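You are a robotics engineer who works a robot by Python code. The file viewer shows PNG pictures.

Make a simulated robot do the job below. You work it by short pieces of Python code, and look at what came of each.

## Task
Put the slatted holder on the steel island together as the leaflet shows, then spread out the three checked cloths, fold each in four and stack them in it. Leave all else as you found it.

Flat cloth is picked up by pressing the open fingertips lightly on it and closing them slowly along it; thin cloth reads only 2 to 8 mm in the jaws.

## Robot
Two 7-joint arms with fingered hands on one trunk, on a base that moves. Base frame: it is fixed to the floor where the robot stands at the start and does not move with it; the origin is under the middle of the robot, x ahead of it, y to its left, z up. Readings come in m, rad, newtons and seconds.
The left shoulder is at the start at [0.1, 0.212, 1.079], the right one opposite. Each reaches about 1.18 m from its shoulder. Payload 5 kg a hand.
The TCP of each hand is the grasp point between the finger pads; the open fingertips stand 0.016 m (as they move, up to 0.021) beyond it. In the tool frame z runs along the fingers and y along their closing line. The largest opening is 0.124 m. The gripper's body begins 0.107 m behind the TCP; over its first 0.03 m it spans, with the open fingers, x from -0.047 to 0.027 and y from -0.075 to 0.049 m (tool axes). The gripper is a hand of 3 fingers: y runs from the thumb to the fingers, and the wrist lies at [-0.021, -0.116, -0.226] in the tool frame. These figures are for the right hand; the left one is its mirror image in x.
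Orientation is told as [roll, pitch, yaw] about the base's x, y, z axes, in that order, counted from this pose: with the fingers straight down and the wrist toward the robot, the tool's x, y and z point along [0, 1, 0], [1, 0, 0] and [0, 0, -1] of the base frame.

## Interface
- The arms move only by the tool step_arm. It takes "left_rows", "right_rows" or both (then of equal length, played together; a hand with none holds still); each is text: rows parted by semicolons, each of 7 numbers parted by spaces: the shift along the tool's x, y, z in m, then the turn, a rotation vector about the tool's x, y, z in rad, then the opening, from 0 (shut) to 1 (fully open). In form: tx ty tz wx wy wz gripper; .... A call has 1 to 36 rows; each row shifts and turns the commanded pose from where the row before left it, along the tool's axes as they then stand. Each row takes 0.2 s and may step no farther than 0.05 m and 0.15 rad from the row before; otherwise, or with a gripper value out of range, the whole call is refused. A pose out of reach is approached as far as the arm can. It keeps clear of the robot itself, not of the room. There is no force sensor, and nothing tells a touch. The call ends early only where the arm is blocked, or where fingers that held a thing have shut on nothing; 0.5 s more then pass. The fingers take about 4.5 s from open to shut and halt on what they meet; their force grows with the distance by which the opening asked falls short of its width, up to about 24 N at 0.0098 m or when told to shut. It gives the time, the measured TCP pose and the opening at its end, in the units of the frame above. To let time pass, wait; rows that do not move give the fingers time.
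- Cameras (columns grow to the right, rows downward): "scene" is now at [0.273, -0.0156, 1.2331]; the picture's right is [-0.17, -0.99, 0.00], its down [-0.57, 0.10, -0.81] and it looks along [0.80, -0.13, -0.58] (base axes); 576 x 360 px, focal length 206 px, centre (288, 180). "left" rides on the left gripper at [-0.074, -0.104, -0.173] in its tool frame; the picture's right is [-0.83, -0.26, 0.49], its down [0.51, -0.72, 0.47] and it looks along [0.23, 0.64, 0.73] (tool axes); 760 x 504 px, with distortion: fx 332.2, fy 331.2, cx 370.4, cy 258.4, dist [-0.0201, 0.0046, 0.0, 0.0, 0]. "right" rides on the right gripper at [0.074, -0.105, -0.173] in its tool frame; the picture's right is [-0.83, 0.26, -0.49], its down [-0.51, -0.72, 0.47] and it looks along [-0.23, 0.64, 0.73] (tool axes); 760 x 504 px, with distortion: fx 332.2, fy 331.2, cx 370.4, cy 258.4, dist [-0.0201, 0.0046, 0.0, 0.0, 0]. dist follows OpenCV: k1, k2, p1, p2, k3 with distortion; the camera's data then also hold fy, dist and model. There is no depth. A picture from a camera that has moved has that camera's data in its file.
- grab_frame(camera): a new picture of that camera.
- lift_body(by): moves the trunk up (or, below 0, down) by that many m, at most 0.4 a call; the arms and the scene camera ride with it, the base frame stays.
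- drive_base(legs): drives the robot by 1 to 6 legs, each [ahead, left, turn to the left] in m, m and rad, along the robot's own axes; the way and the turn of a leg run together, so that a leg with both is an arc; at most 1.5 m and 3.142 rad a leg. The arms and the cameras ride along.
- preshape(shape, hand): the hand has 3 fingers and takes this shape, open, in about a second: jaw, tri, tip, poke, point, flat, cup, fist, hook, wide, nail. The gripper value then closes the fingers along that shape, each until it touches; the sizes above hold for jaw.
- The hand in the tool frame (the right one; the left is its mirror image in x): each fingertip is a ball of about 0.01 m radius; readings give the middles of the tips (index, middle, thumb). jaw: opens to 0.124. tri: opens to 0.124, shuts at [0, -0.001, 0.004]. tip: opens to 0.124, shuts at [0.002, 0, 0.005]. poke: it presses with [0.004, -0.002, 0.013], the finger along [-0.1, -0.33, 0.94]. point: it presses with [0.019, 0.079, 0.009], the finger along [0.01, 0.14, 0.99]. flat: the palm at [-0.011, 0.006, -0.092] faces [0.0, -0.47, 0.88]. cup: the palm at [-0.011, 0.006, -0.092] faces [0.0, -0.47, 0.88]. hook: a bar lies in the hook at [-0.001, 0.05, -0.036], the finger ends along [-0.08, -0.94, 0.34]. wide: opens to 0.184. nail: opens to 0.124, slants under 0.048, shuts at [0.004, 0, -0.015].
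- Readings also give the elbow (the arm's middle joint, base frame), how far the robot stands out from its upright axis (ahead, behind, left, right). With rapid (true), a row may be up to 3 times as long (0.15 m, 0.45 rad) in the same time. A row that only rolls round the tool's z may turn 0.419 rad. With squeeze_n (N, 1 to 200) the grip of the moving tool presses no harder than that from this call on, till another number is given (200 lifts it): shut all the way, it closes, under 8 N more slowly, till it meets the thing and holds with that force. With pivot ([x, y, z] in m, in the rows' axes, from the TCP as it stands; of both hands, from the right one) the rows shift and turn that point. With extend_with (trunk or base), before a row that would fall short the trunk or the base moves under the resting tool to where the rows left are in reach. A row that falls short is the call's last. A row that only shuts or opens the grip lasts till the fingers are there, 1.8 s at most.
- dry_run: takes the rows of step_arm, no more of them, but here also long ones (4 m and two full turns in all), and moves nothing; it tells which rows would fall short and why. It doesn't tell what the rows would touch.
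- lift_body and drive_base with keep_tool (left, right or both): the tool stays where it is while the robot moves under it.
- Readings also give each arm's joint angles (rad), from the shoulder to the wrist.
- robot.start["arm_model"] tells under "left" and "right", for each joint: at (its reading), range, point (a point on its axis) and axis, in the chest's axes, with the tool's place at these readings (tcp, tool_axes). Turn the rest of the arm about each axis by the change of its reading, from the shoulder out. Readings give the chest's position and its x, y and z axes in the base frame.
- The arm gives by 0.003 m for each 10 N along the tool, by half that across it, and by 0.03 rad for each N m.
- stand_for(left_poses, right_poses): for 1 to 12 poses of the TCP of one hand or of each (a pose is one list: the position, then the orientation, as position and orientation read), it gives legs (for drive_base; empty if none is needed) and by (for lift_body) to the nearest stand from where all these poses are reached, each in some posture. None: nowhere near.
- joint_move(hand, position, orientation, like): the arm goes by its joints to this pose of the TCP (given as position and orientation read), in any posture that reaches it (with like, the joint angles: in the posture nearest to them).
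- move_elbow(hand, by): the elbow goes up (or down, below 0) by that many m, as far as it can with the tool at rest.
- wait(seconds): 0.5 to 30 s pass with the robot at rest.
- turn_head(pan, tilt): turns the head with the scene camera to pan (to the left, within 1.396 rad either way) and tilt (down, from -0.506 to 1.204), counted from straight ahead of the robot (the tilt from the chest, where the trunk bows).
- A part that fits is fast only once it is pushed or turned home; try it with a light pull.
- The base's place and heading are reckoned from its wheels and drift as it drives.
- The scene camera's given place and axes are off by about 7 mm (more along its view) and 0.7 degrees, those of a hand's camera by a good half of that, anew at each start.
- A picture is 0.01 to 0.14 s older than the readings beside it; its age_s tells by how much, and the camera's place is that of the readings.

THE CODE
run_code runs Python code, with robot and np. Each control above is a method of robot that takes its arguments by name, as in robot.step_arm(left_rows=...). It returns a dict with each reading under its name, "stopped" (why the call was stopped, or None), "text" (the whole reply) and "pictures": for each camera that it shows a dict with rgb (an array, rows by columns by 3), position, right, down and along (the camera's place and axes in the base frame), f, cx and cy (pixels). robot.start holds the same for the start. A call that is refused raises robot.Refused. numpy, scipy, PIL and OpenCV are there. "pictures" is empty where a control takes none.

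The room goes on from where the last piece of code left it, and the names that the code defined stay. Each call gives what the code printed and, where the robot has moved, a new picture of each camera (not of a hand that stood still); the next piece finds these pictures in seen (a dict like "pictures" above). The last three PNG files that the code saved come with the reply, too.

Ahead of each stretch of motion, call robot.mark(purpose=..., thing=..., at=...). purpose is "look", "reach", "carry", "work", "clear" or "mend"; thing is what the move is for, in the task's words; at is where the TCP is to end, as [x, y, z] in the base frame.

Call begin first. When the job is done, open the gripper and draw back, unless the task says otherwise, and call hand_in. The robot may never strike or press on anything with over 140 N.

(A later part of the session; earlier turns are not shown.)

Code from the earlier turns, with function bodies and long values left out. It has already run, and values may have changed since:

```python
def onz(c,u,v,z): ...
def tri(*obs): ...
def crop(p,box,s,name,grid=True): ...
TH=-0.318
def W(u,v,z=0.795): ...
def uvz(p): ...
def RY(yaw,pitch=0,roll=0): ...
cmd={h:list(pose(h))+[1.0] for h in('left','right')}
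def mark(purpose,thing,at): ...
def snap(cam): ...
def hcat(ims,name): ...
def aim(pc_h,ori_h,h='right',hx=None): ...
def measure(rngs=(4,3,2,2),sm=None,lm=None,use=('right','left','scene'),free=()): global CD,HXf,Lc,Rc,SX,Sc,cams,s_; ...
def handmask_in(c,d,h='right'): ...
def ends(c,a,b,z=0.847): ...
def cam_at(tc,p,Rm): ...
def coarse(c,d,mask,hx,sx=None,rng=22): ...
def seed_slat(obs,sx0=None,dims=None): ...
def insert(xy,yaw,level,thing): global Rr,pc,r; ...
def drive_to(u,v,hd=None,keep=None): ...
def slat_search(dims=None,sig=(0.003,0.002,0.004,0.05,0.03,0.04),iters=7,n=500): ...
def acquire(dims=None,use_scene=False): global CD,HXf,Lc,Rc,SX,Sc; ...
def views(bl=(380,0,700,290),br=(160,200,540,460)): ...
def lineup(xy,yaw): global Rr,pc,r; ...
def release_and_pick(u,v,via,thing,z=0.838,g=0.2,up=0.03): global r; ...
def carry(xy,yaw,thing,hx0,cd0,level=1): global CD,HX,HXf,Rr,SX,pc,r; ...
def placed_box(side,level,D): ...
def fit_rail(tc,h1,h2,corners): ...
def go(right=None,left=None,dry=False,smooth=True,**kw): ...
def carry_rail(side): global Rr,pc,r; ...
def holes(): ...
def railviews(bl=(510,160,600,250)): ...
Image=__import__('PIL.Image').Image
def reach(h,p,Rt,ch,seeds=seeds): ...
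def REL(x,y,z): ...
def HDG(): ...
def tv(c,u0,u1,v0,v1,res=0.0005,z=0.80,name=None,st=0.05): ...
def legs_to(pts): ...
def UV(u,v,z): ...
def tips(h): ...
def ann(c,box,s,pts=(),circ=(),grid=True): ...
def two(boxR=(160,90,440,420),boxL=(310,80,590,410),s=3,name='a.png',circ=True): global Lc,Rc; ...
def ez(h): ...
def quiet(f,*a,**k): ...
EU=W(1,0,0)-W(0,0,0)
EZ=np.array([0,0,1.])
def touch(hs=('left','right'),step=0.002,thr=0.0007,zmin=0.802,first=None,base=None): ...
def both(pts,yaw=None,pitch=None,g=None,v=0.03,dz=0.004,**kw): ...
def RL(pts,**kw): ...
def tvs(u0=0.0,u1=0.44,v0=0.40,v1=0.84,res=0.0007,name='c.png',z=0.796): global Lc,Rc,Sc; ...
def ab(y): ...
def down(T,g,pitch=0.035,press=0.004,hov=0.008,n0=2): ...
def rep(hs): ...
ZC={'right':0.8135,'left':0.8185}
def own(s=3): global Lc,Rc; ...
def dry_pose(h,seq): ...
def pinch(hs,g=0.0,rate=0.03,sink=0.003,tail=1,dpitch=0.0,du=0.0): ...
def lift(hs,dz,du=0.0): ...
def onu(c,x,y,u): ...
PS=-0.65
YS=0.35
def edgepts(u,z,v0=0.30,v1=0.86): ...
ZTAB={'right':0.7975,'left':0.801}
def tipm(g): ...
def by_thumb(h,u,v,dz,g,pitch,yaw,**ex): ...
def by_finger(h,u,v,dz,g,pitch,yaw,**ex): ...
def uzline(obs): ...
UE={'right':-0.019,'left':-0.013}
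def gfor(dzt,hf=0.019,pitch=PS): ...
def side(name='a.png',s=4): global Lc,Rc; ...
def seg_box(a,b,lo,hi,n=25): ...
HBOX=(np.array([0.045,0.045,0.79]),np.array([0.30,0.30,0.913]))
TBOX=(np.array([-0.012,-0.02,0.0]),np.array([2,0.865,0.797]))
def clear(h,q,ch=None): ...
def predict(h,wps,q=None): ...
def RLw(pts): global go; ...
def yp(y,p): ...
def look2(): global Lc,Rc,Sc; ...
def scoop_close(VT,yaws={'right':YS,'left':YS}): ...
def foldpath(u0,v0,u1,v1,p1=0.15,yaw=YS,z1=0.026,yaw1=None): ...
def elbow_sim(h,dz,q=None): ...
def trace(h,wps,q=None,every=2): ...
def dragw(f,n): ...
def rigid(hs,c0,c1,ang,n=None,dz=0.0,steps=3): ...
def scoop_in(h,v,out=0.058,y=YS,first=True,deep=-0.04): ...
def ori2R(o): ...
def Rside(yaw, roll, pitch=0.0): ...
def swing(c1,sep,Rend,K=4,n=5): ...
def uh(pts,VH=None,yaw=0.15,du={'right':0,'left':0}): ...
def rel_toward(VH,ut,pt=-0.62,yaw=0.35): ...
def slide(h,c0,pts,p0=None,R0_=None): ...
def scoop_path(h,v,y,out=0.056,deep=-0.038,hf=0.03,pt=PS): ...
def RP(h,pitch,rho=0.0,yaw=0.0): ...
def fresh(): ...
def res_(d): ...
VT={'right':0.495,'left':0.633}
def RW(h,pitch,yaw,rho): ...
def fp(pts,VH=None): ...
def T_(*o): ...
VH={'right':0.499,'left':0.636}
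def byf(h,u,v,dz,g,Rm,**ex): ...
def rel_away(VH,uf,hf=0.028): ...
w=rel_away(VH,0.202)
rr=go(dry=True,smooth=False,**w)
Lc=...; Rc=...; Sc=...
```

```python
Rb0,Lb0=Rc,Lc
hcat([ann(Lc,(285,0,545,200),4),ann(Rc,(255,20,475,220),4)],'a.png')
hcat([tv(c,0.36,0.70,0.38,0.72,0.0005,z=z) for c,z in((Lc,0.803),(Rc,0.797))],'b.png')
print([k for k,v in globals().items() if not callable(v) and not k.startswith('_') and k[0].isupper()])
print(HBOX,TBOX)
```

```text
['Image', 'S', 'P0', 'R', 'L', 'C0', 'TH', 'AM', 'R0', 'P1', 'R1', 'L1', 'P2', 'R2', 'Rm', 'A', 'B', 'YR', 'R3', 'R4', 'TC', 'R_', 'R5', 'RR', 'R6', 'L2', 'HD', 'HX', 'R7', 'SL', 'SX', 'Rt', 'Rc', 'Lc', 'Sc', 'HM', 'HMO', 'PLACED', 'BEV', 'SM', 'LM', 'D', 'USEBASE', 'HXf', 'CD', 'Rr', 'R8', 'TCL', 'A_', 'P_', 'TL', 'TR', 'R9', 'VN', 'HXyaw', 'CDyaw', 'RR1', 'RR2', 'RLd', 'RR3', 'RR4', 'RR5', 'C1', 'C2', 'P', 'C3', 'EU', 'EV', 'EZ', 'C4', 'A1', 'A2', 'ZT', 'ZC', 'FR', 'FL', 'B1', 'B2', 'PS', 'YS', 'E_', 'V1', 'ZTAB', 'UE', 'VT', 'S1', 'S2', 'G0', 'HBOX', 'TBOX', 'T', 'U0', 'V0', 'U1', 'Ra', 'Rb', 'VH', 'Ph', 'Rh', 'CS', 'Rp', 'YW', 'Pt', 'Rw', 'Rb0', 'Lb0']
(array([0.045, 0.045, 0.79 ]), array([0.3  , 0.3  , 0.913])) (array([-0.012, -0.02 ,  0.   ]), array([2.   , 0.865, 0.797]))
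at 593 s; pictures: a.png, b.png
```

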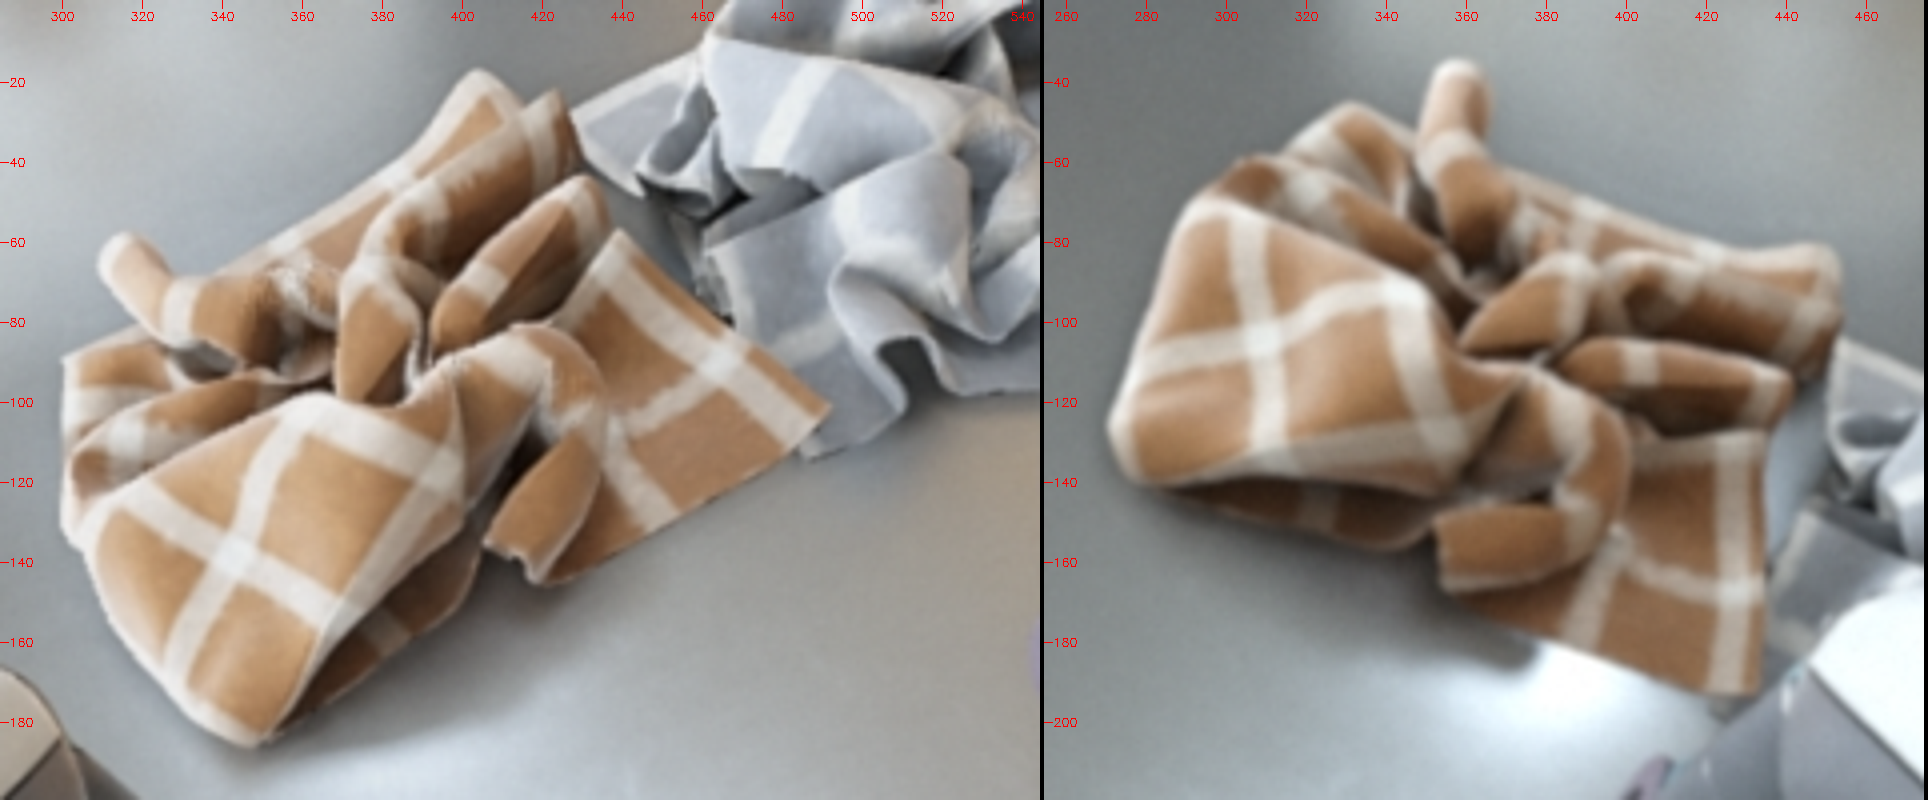

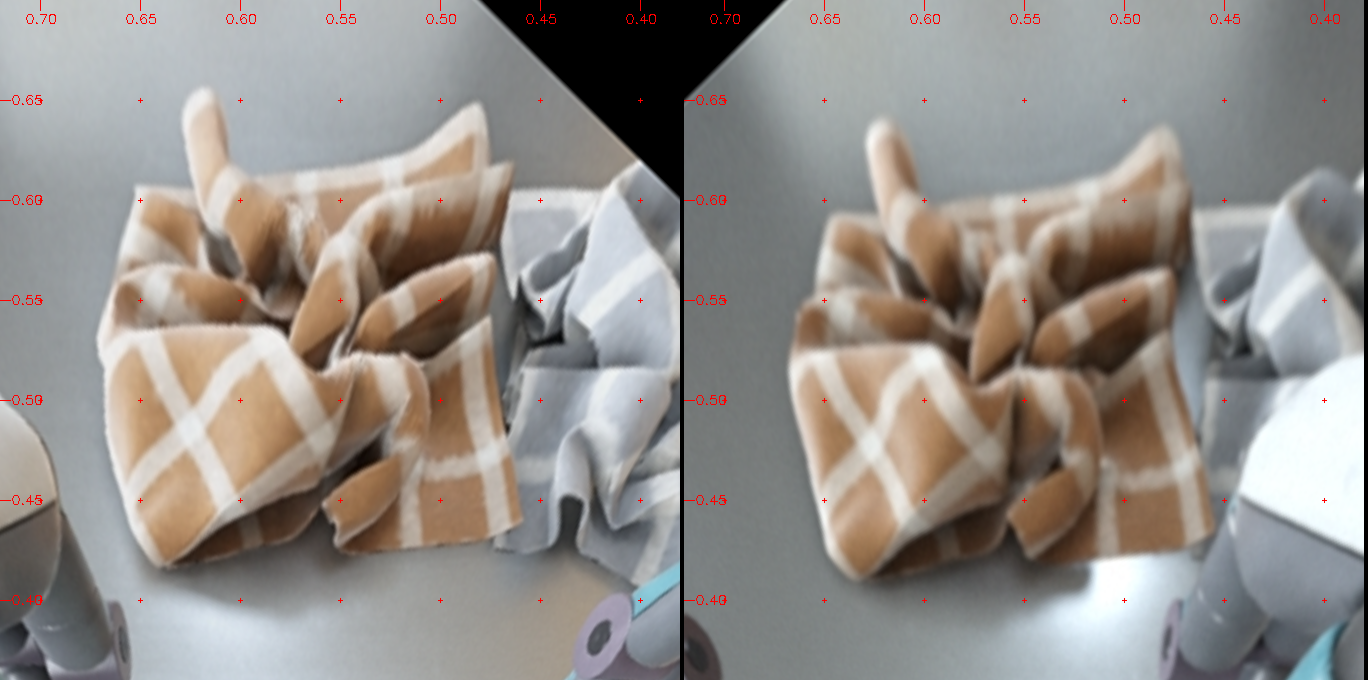

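```python
cP=(0.169,0.566)
wR=[dict(p=W(0.19,0.545,0.875),R=RP('right',0.1,0.05,0.05),g=0.38,n=4),dict(p=W(*cP,ZC['right']+0.022),R=RY(TH,0.035),g=0.35,n=4),dict(p=W(*cP,ZC['right']+0.0),n=4)]
wL=[dict(p=W(0.2,0.72,0.93),R=RP('left',0.05,0.1,0.2),g=0.5,n=4),dict(p=W(0.10,0.80,0.97),R=RY(TH-0.5,-0.2),n=8)]
go(right=wR,left=wL,dry=True)
VP=0.45
wX=wR+[dict(p=W(0.037,VP,ZC['right']),n=6)]+scoop_path('right',VP,0.0,deep=-0.03)
for x in wX[4:]: x['n']=3
go(right=wX,dry=True); predict('right',wX)
```

```text
12 every row is in reach
33 every row is in reach
right pred clear holder/table [0.128 0.132] end elbow [-0.2637  0.0162  1.0724] q [ 2.2436  0.8765 -2.0763  2.3894 -0.0887 -1.4757  1.8949] e 0.0000
at 593 s; pictures: scene
```

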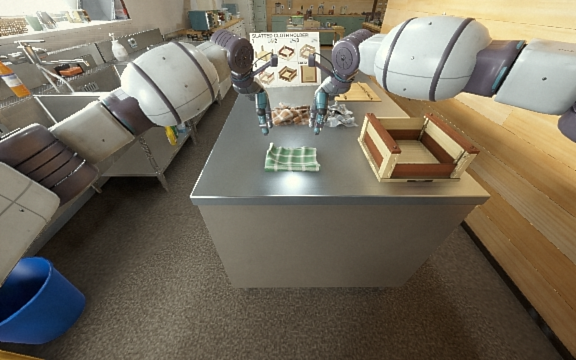

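```python
mark('reach','green cloth',wR[-1]['p'])
quiet(go,right=wR,left=wL); rep(['right'])
Rc,Lc,Sc=snap('right'),snap('left'),snap('scene')
hcat([ann(Rc,(200,200,500,504),3),ann(Lc,(400,60,760,364),3)],'a.png')
```

```text
right uvz [0.17   0.567  0.8155] ez 0.0037 open 0.045 [[0.0086, 0.0314, 0.0041], [-0.0157, 0.0301, 0.0045], [0.0003, -0.0338, 0.0025]] [-0.008   0.0029 -0.002 ]
at 596 s; pictures: scene, right, left, a.png
```

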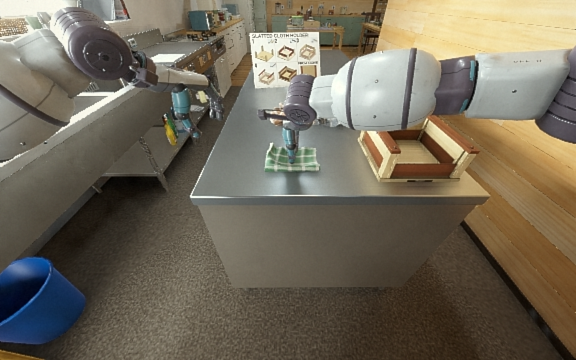

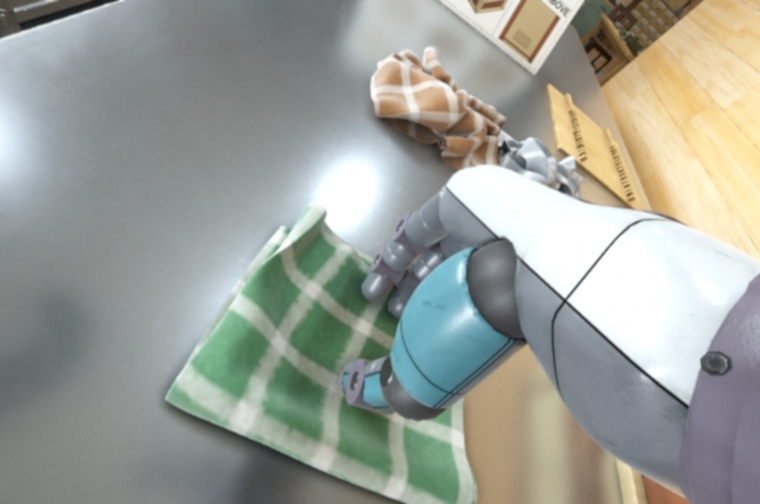

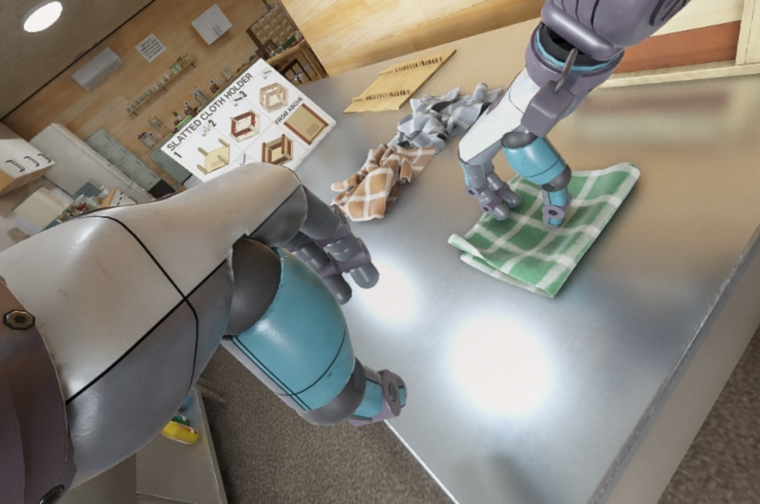

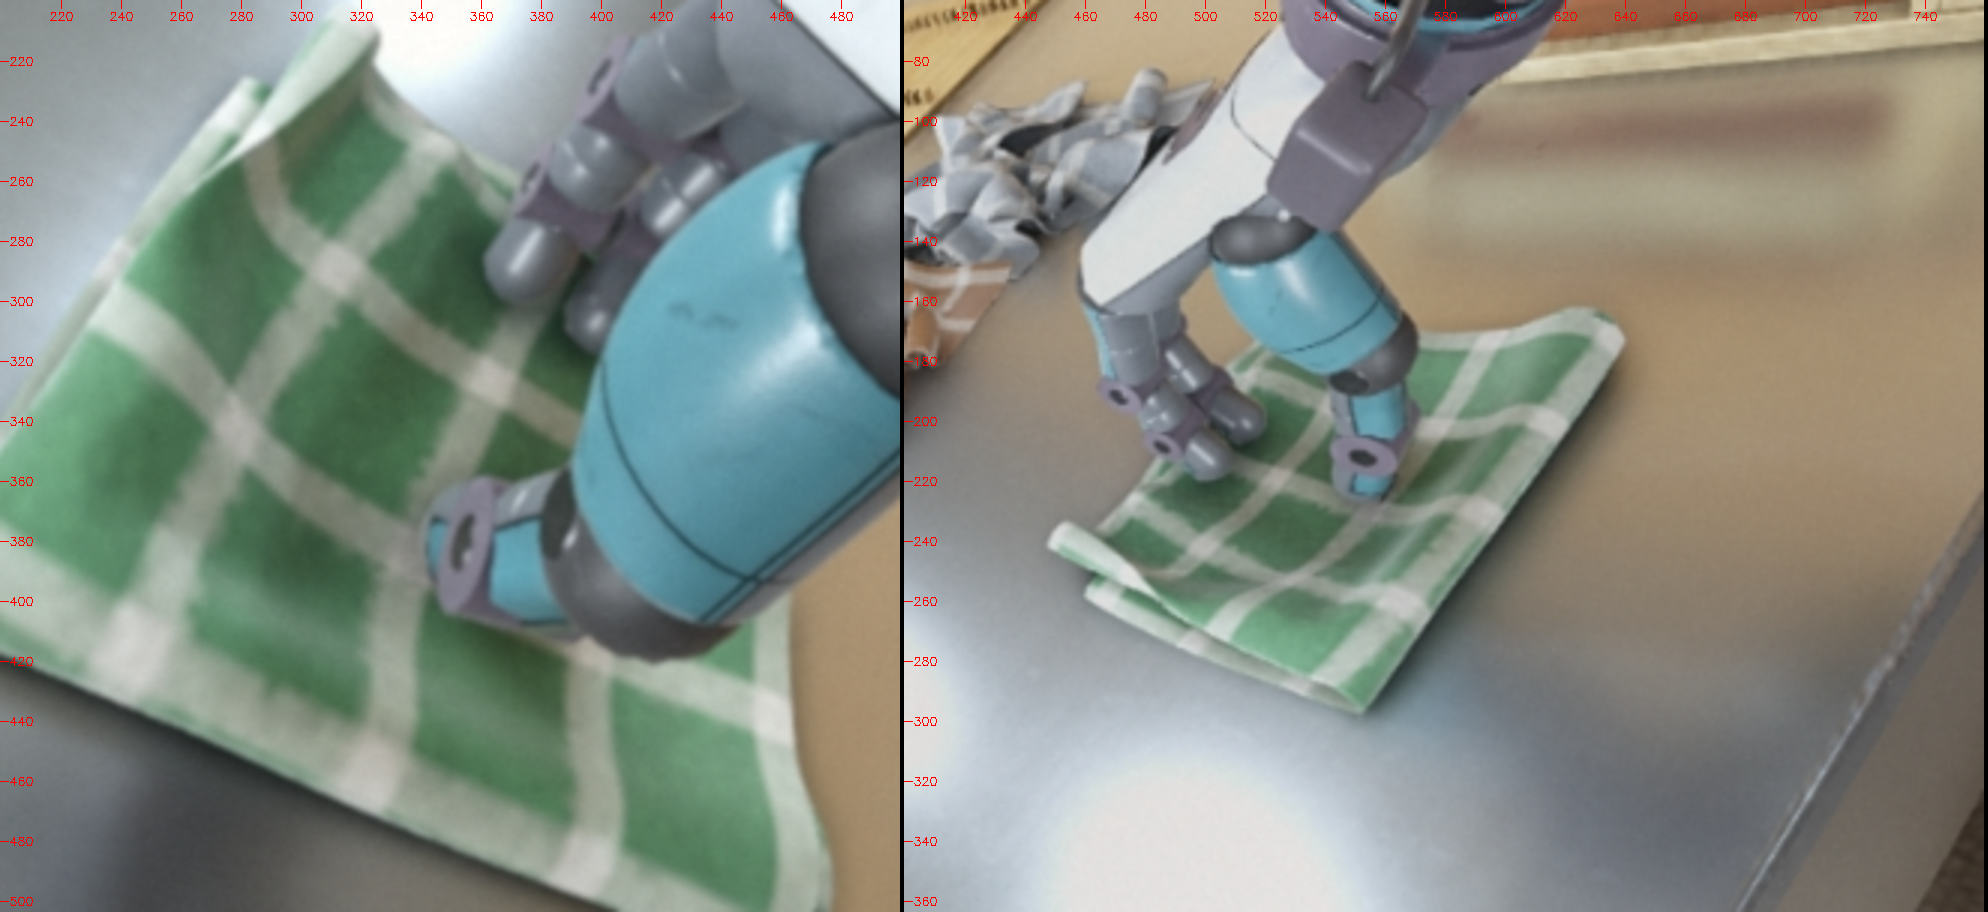

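```python
zc=0.8135
w=[dict(p=W(0.16,0.558,zc),n=2),dict(p=W(0.043,VP+0.007,zc),n=9),dict(p=W(0.035,VP,zc),n=2),dict(n=1),dict(p=W(0.035,VP,zc+0.022),n=2),dict(p=W(0.02,VP,zc+0.045),R=RY(TH,-0.12),g=0.6,n=3)]
mark('carry','green cloth',W(0.035,VP,zc))
quiet(go,right=w,smooth=False); rep(['right'])
Rc,Lc,Sc=snap('right'),snap('left'),snap('scene')
hcat([tv(c,-0.08,0.14,0.32,0.58,0.0005,z=z) for c,z in((Lc,0.808),(Rc,0.802),(Sc,0.805))],'a.png')
hcat([ann(Rc,(200,200,500,504),3),ann(Lc,(560,60,760,364),3)],'b.png')
```

```text
right uvz [0.0205 0.4507 0.858 ] ez -0.0005 open 0.07 [[0.0098, 0.0461, 0.0051], [-0.0159, 0.0462, 0.0054], [-0.0001, -0.0465, 0.0038]] [-0.002   0.0042 -0.002 ]
at 601 s; pictures: scene, right, a.png, b.png
```

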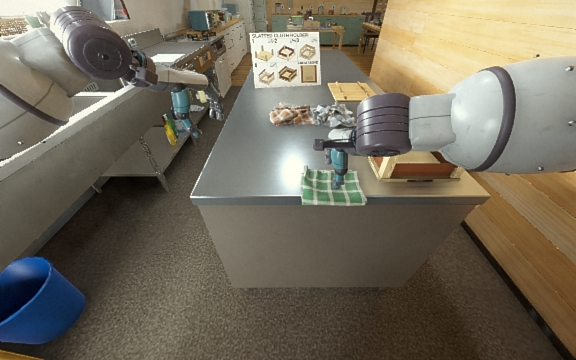

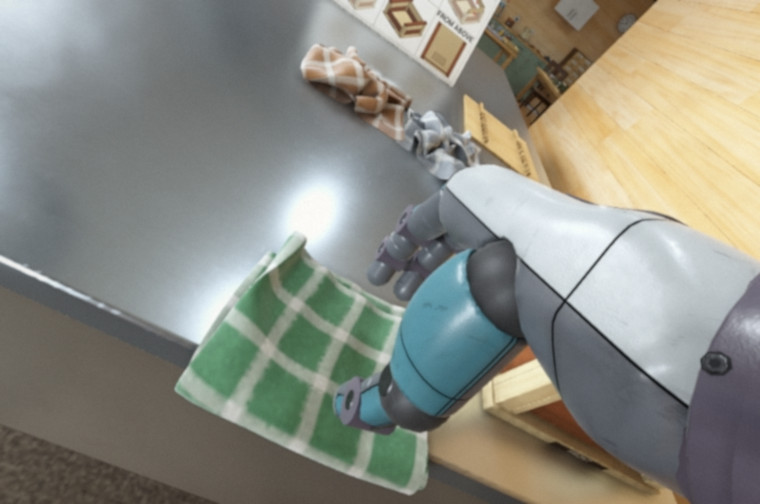

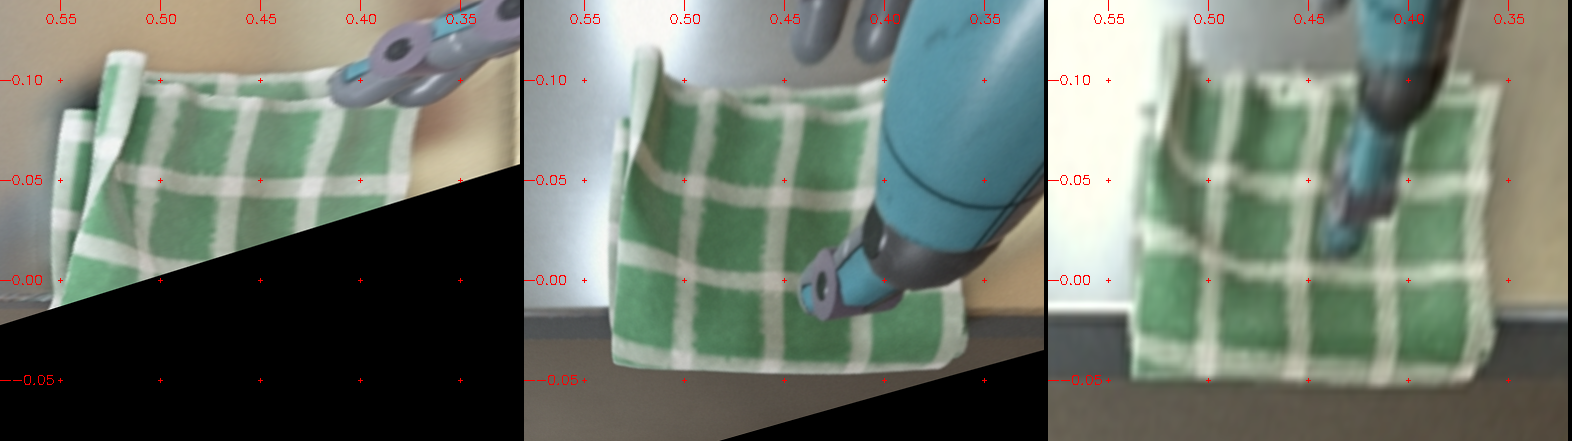

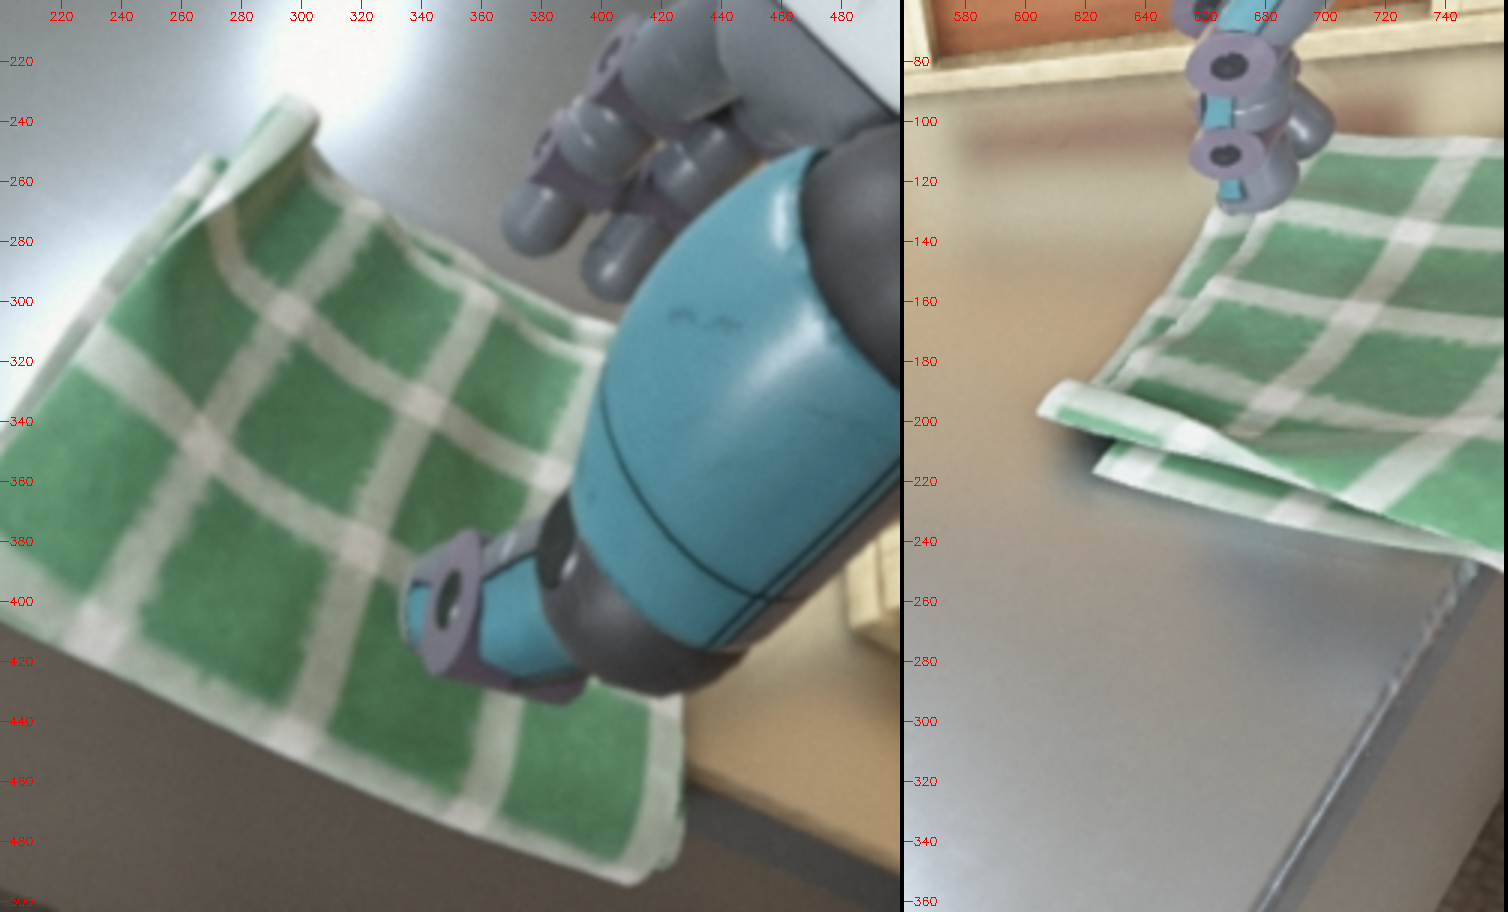

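```python
def scoop1(h,v,y=0.0,th=0.004,deep=-0.028,hf=0.034,n0=3):
    ue=UE[h]; s=1 if h=='right' else -1; g1=gfor(deep,hf,PS); ut=ue-0.0128; sv=s*np.sin(y)/np.sin(YS)
    w=[by_thumb(h,ue-0.056,v,0.026,g1,-0.3,y,n=n0),by_thumb(h,ue-0.053,v,deep+0.004,g1,PS,y,n=4),by_thumb(h,ue-0.018,v,deep,g1,PS,y,n=4),
       by_thumb(h,ue-0.014,v,-0.016,gfor(-0.016,hf),PS,y,n=3)]
    c=[by_thumb(h,ut,v,-0.008,gfor(-0.008,0.019+th),PS,y,n=4),
       by_thumb(h,ut,v,-0.008,gfor(-0.008,0.0125+th),PS,y,n=3),
       by_finger(h,ue+0.010,v+sv*0.009,0.0115+th,0.12,-0.6,y,n=3),
       by_finger(h,ue+0.005,v+sv*0.006,0.0135+th,0.0,-0.6,y,n=1),dict(n=4)]
    return w,c
w,c=scoop1('right',0.449)
for x in w+c[:-1]: print(uvz(x['p']),round(x['g'],3))
rr=go(right=w+c,dry=True)
if 'every row' in rr['text']:
    mark('reach','green cloth',c[-2]['p'])
    quiet(go,right=w); rep(['right']); Rc=snap('right'); Image.fromarray(ann(Rc,(150,180,520,504),3)).save('a.png')
```

```text
[-0.0216  0.449   0.8395] 0.688
[-0.028   0.449   0.8053] 0.688
[0.007  0.449  0.8013] 0.688
[0.0031 0.449  0.8073] 0.527
[-0.0082  0.449   0.8058] 0.271
[-0.0125  0.449   0.8026] 0.184
[-0.0224  0.449   0.8048] 0.12
[-0.0213  0.449   0.811 ] 0.0
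29 every row is in reach
right uvz [0.004  0.4503 0.8069] ez -0.0004 open 0.0667 [[0.0091, 0.0424, 0.0047], [-0.0158, 0.0431, 0.0051], [0.0001, -0.0438, 0.0036]] [0.001 0.005 0.   ]
at 604 s; pictures: scene, right, a.png
```

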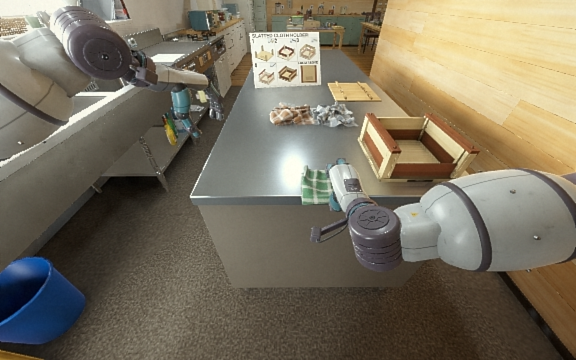

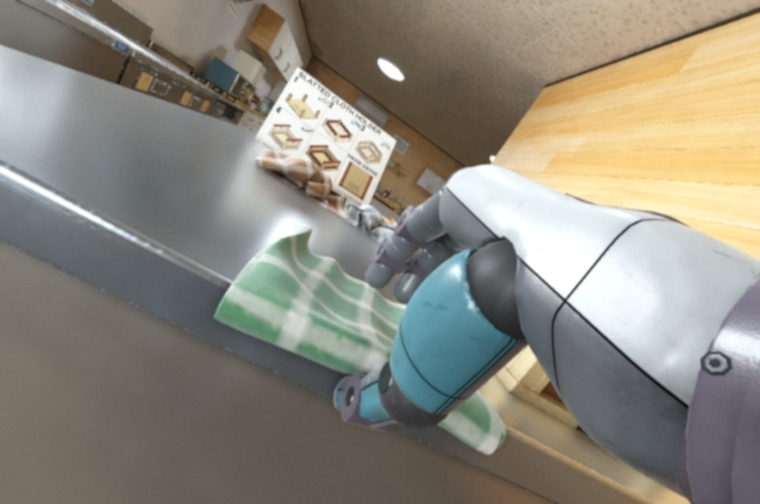

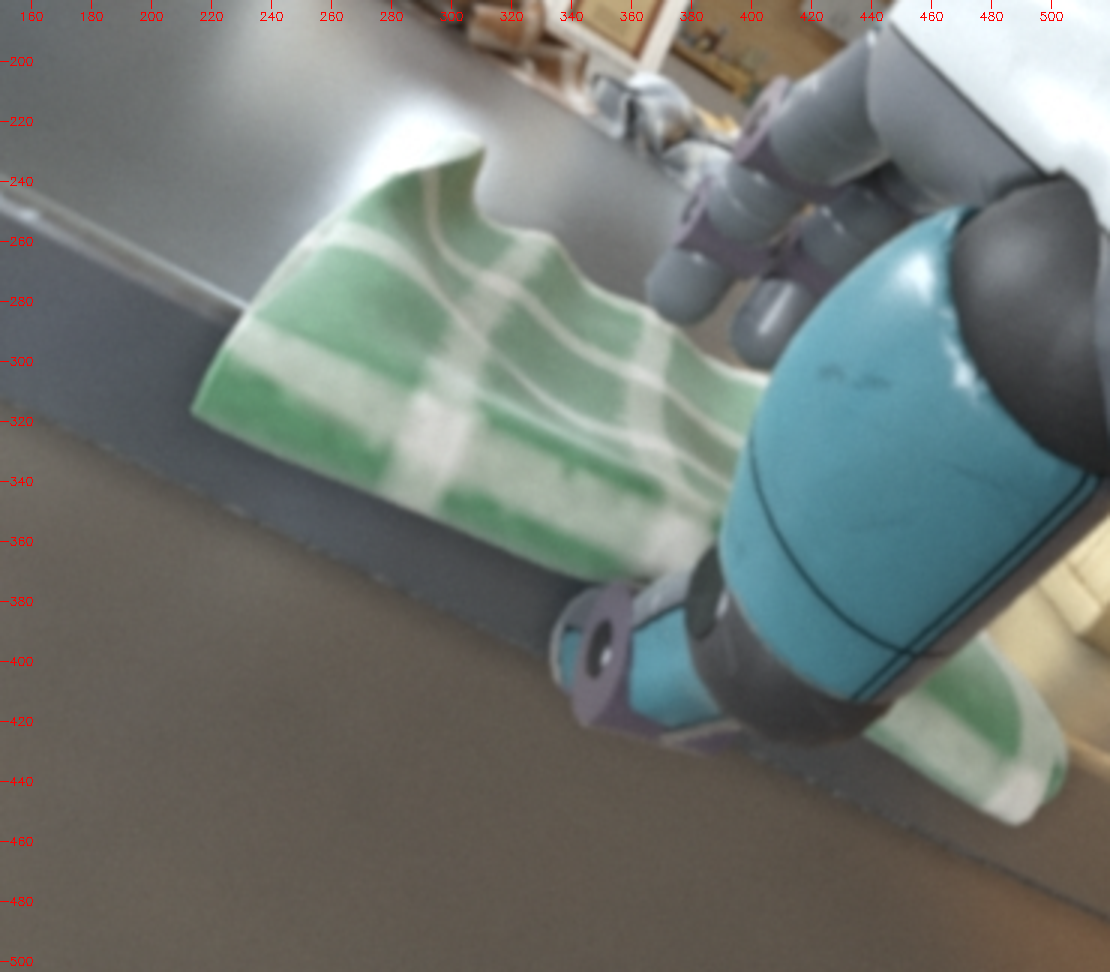

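```python
quiet(go,right=c,smooth=False); rep(['right']); Rc,Lc,Sc=snap('right'),snap('left'),snap('scene')
hcat([ann(Rc,(150,180,520,504),3),ann(Lc,(560,60,760,384),3)],'a.png')
crop(Sc,(345,105,495,195),10,'b.png')
```

```text
right uvz [-0.021   0.4503  0.8114] ez 0.0004 open 0.0078 [[0.0091, 0.0104, 0.0054], [-0.0147, 0.0123, 0.0029], [0.0011, -0.0087, 0.0023]] [-0.002   0.0059  0.0016]
at 608 s; pictures: scene, right, a.png, b.png
```

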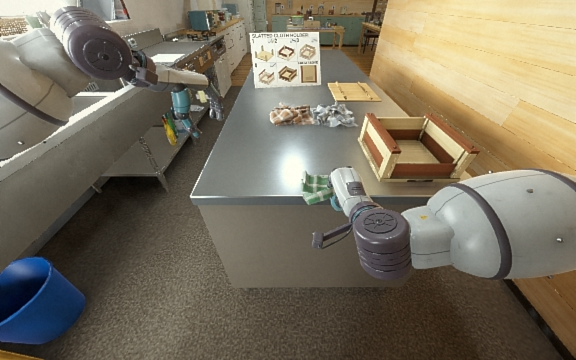

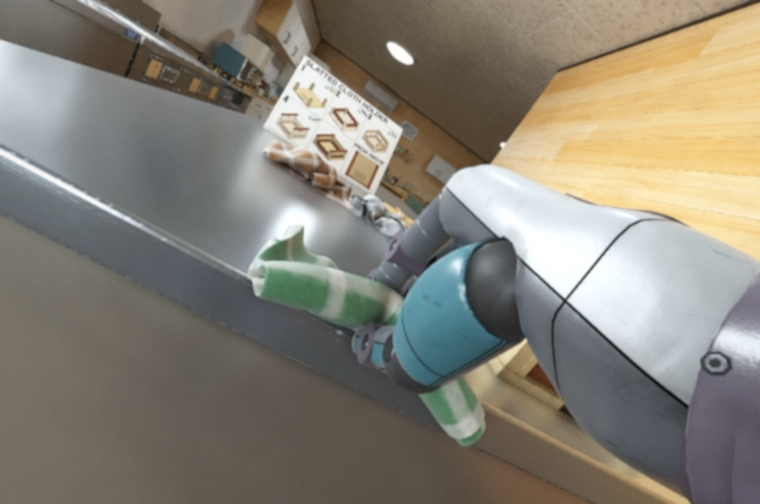

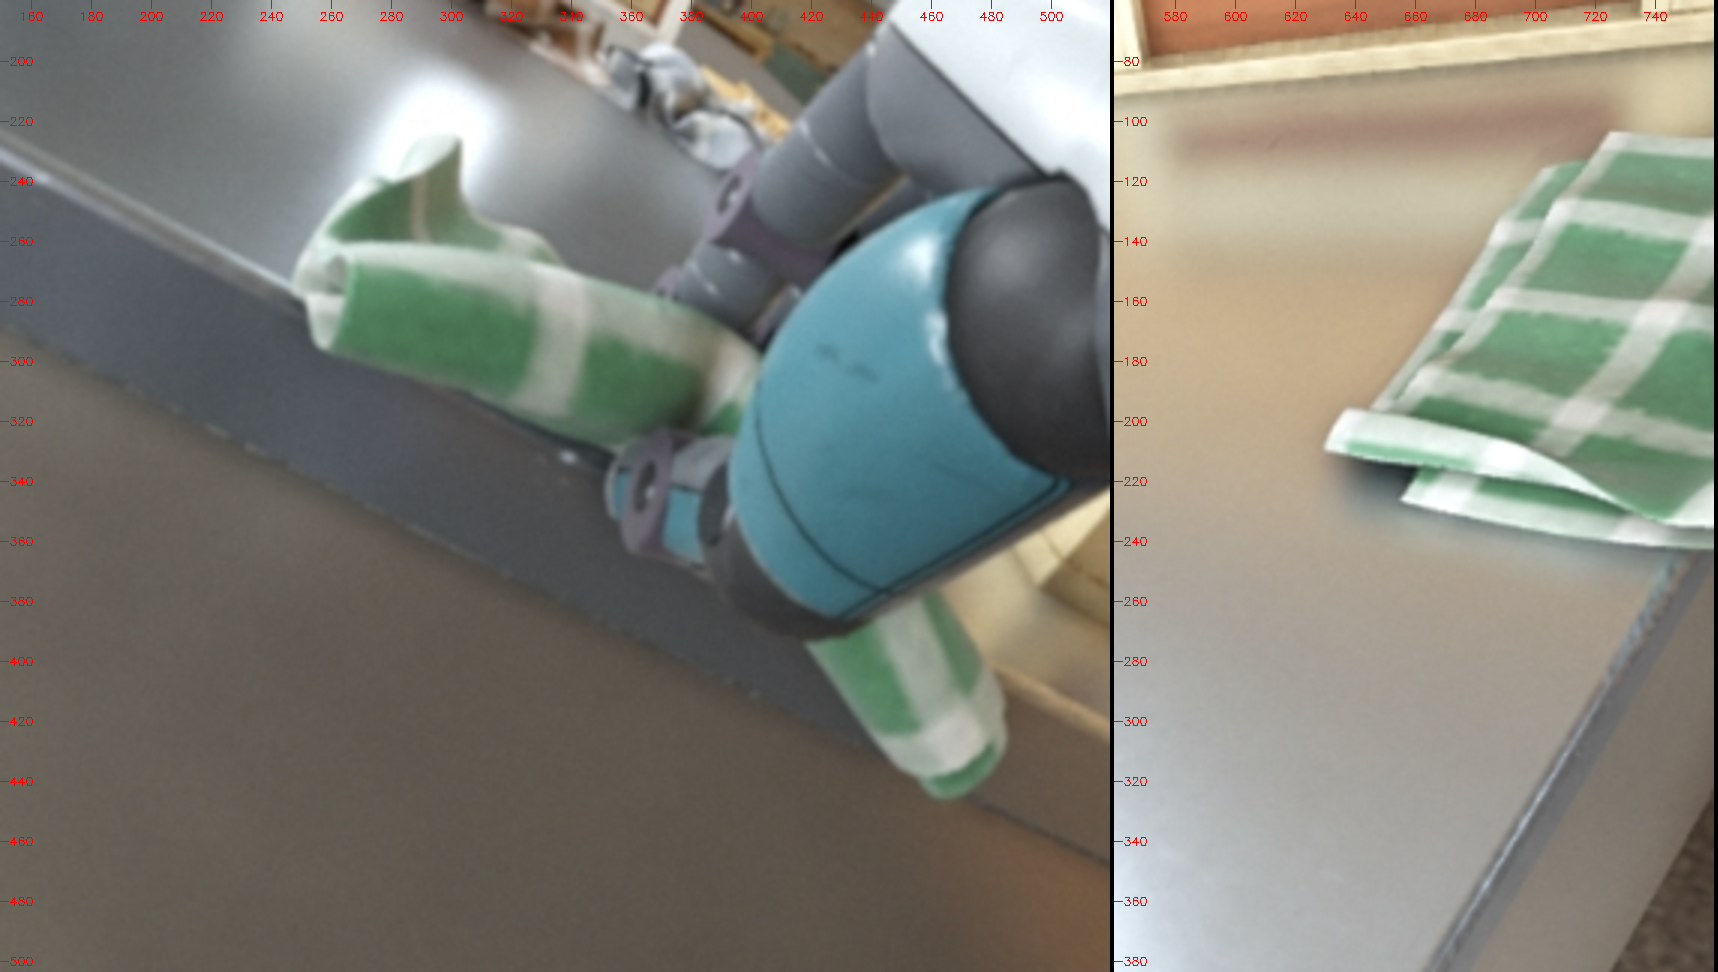

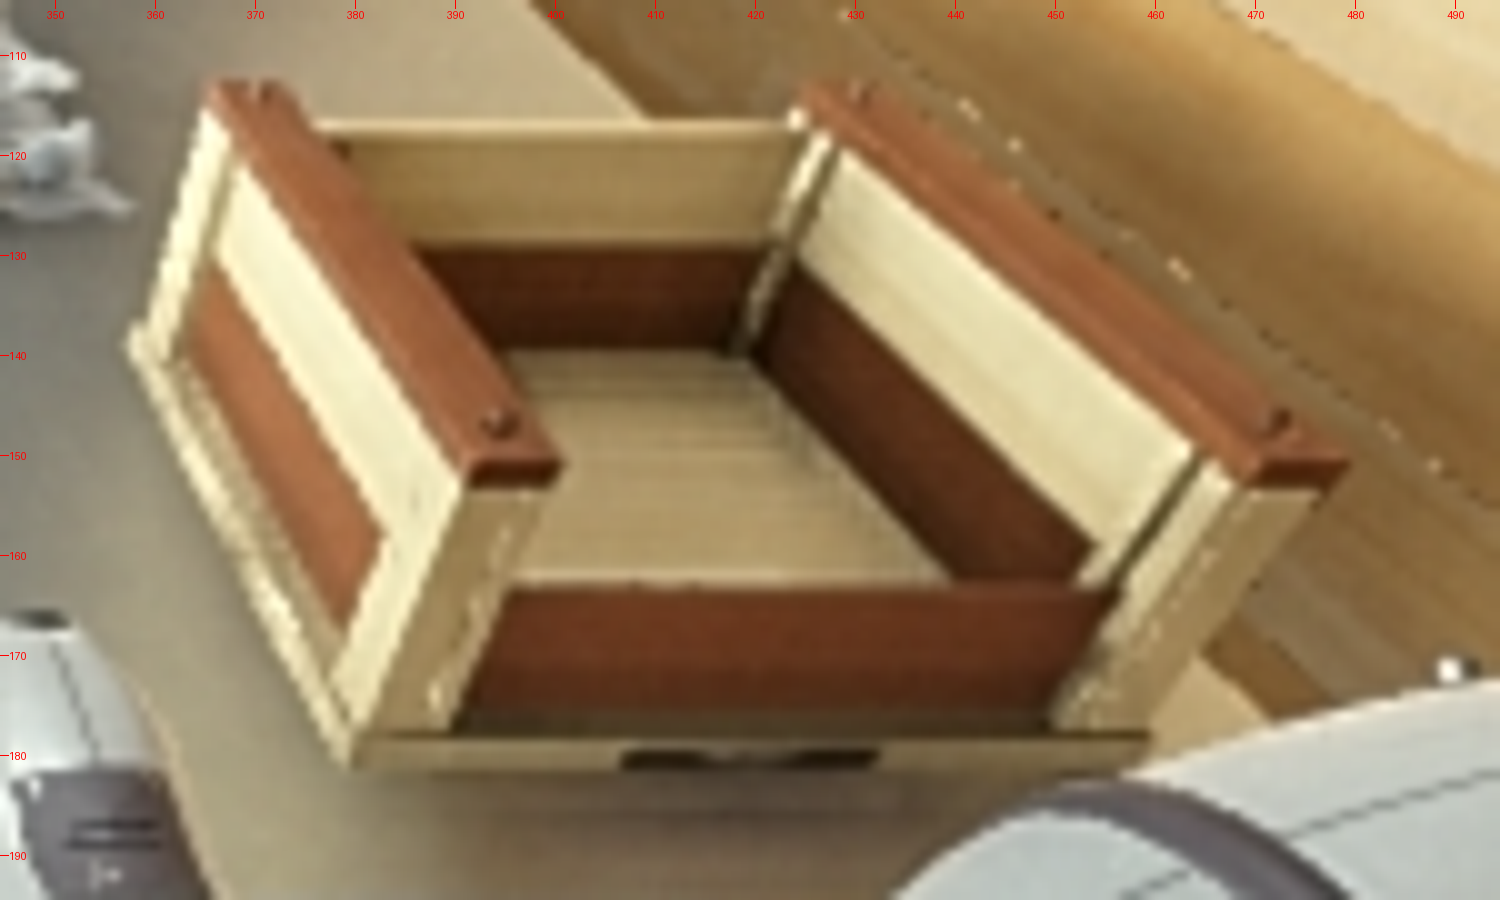

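```python
pg=[uvz(onz(Sc,x,y,0.908)) for x,y in ((394.5,147),(472,146.8),(370.7,114),(430.7,114))]
print(np.round(pg,4),np.mean(pg,0))
print('front wall top',uvz(onz(Sc,420,163,0.85)),'back wall foot',uvz(onz(Sc,405,139.4,0.806)),'base front',uvz(onz(Sc,380,178,0.806)),uvz(onz(Sc,459,178,0.806)))
HV=float(np.mean(pg,0)[1]); HU=float(np.mean(pg,0)[0])
wC=[dict(p=W(-0.012,0.449,0.85),n=3),dict(p=W(0.02,0.445,0.95),R=RY(TH,-0.45),n=6),dict(p=W(0.09,0.38,1.05),R=RY(TH,-0.35),n=6),dict(p=W(0.2,HV+0.03,1.06),R=RY(TH,-0.3),n=9),dict(p=W(0.22,HV,1.04),R=RY(TH,-0.3),n=3)]
wD=[dict(p=W(0.235,HV,0.93),n=4),dict(p=W(0.15,HV,0.84),R=RY(TH,-0.5),n=4)]
go(right=wC+wD,dry=True); trace('right',wC+wD);
```

```text
[[0.0756 0.2734 0.908 ]
 [0.0765 0.0531 0.908 ]
 [0.2988 0.2733 0.908 ]
 [0.2987 0.0544 0.908 ]] [0.1874 0.1635 0.908 ]
front wall top [0.0779 0.1755 0.85  ] back wall foot [0.2933 0.1122 0.806 ] base front [0.0594 0.2899 0.806 ] [0.0593 0.0448 0.806 ]
35 every row is in reach
0 [-0.018  0.449  0.824] [np.float64(0.309), np.float64(0.293), np.float64(0.267)] el [-0.27  0.01  1.09] wr [-0.24  0.43  0.94] [ 2.29  0.9  -2.06  2.45  0.01 -1.48  1.87]
2 [-0.011  0.449  0.851] [np.float64(0.318), np.float64(0.296), np.float64(0.264)] el [-0.28  0.01  1.1 ] wr [-0.23  0.43  0.97] [ 2.34  0.91 -2.03  2.45  0.08 -1.47  1.84]
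4 [-0.001  0.448  0.883] [np.float64(0.334), np.float64(0.299), np.float64(0.26)] el [-0.28  0.    1.13] wr [-0.22  0.43  1.01] [ 2.42  0.92 -1.98  2.44  0.24 -1.42  1.78]
6 [0.009 0.446 0.917] [np.float64(0.352), np.float64(0.306), np.float64(0.263)] el [-0.29  0.    1.15] wr [-0.2   0.43  1.06] [ 2.49  0.93 -1.93  2.41  0.41 -1.37  1.72]
8 [0.022 0.442 0.95 ] [np.float64(0.371), np.float64(0.316), np.float64(0.27)] el [-0.3  -0.    1.17] wr [-0.18  0.42  1.1 ] [ 2.56  0.93 -1.89  2.36  0.57 -1.33  1.64]
10 [0.043 0.423 0.983] [np.float64(0.389), np.float64(0.32), np.float64(0.273)] el [-0.31 -0.01  1.19] wr [-0.15  0.4   1.14] [ 2.62  0.96 -1.87  2.29  0.7  -1.26  1.53]
12 [0.067 0.402 1.017] [np.float64(0.405), np.float64(0.329), np.float64(0.282)] el [-0.33 -0.01  1.2 ] wr [-0.13  0.38  1.18] [ 2.67  0.98 -1.85  2.2   0.82 -1.2   1.42]
14 [0.09  0.378 1.046] [np.float64(0.417), np.float64(0.341), np.float64(0.297)] el [-0.33 -0.02  1.21] wr [-0.1   0.36  1.22] [ 2.71  0.99 -1.84  2.11  0.94 -1.16  1.29]
16 [0.114 0.339 1.052] [np.float64(0.416), np.float64(0.334), np.float64(0.292)] el [-0.35 -0.03  1.2 ] wr [-0.07  0.32  1.23] [ 2.71  1.03 -1.84  2.03  0.99 -1.1   1.18]
18 [0.139 0.297 1.054] [np.float64(0.413), np.float64(0.33), np.float64(0.29)] el [-0.36 -0.04  1.2 ] wr [-0.04  0.28  1.23] [ 2.7   1.06 -1.85  1.94  1.03 -1.04  1.07]
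20 [0.163 0.256 1.057] [np.float64(0.41), np.float64(0.328), np.float64(0.291)] el [-0.36 -0.04  1.19] wr [-0.02  0.23  1.23] [ 2.7   1.07 -1.86  1.85  1.09 -0.98  0.96]
22 [0.188 0.214 1.059] [np.float64(0.406), np.float64(0.328), np.float64(0.294)] el [-0.36 -0.04  1.19] wr [0.01 0.19 1.24] [ 2.69  1.08 -1.86  1.74  1.16 -0.94  0.83]
24 [0.207 0.184 1.053] [np.float64(0.399), np.float64(0.321), np.float64(0.289)] el [-0.36 -0.04  1.18] wr [0.03 0.16 1.23] [ 2.67  1.08 -1.87  1.66  1.21 -0.89  0.75]
26 [0.219 0.166 1.035] [np.float64(0.388), np.float64(0.302), np.float64(0.271)] el [-0.36 -0.04  1.18] wr [0.04 0.14 1.22] [ 2.65  1.08 -1.88  1.62  1.21 -0.85  0.71]
28 [0.228 0.164 0.985] [np.float64(0.365), np.float64(0.253), np.float64(0.221)] el [-0.35 -0.04  1.16] wr [0.05 0.14 1.17] [ 2.58  1.08 -1.9   1.62  1.15 -0.78  0.76]
30 [0.229 0.164 0.931] [np.float64(0.343), np.float64(0.199), np.float64(0.167)] el [-0.35 -0.04  1.14] wr [0.05 0.14 1.11] [ 2.52  1.08 -1.92  1.63  1.06 -0.72  0.84]
32 [0.193 0.164 0.885] [np.float64(0.352), np.float64(0.143), np.float64(0.107)] el [-0.39 -0.07  1.11] wr [-0.    0.14  1.05] [ 2.43  1.19 -1.91  1.79  0.74 -0.66  1.09]
34 [0.15  0.164 0.84 ] [np.float64(0.374), np.float64(0.126), np.float64(0.072)] el [-0.43 -0.09  1.08] wr [-0.06  0.14  0.98] [ 2.29  1.28 -1.88  1.92  0.36 -0.64  1.36]
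at 608 s; pictures: scene
```

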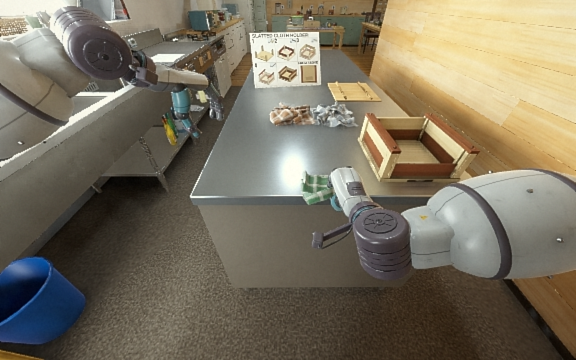

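```python
wC=[dict(p=W(-0.014,0.449,0.84),n=3),dict(p=W(0.02,0.447,0.95),R=RY(TH,-0.45),n=6),dict(p=W(0.08,0.40,1.06),R=RY(TH,-0.35),n=6),dict(p=W(0.19,HV+0.03,1.07),R=RY(TH,-0.3),n=10),dict(p=W(0.205,HV,1.055),R=RY(TH,-0.3),n=4)]
mark('carry','green cloth',wC[-1]['p'])
quiet(go,right=wC); rep(['right']); Rc,Lc,Sc=snap('right'),snap('left'),snap('scene')
hcat([ann(Rc,(150,180,620,504),3)],'a.png')
crop(Sc,(345,45,495,195),6,'b.png')
```

```text
right uvz [0.2071 0.1641 1.0539] ez -0.0011 open 0.0059 [[0.0081, 0.0113, 0.0047], [-0.0159, 0.0112, 0.003], [0.0011, -0.0087, 0.0023]] [-0.004   0.0011  0.0029]
at 615 s; pictures: scene, right, a.png, b.png
```

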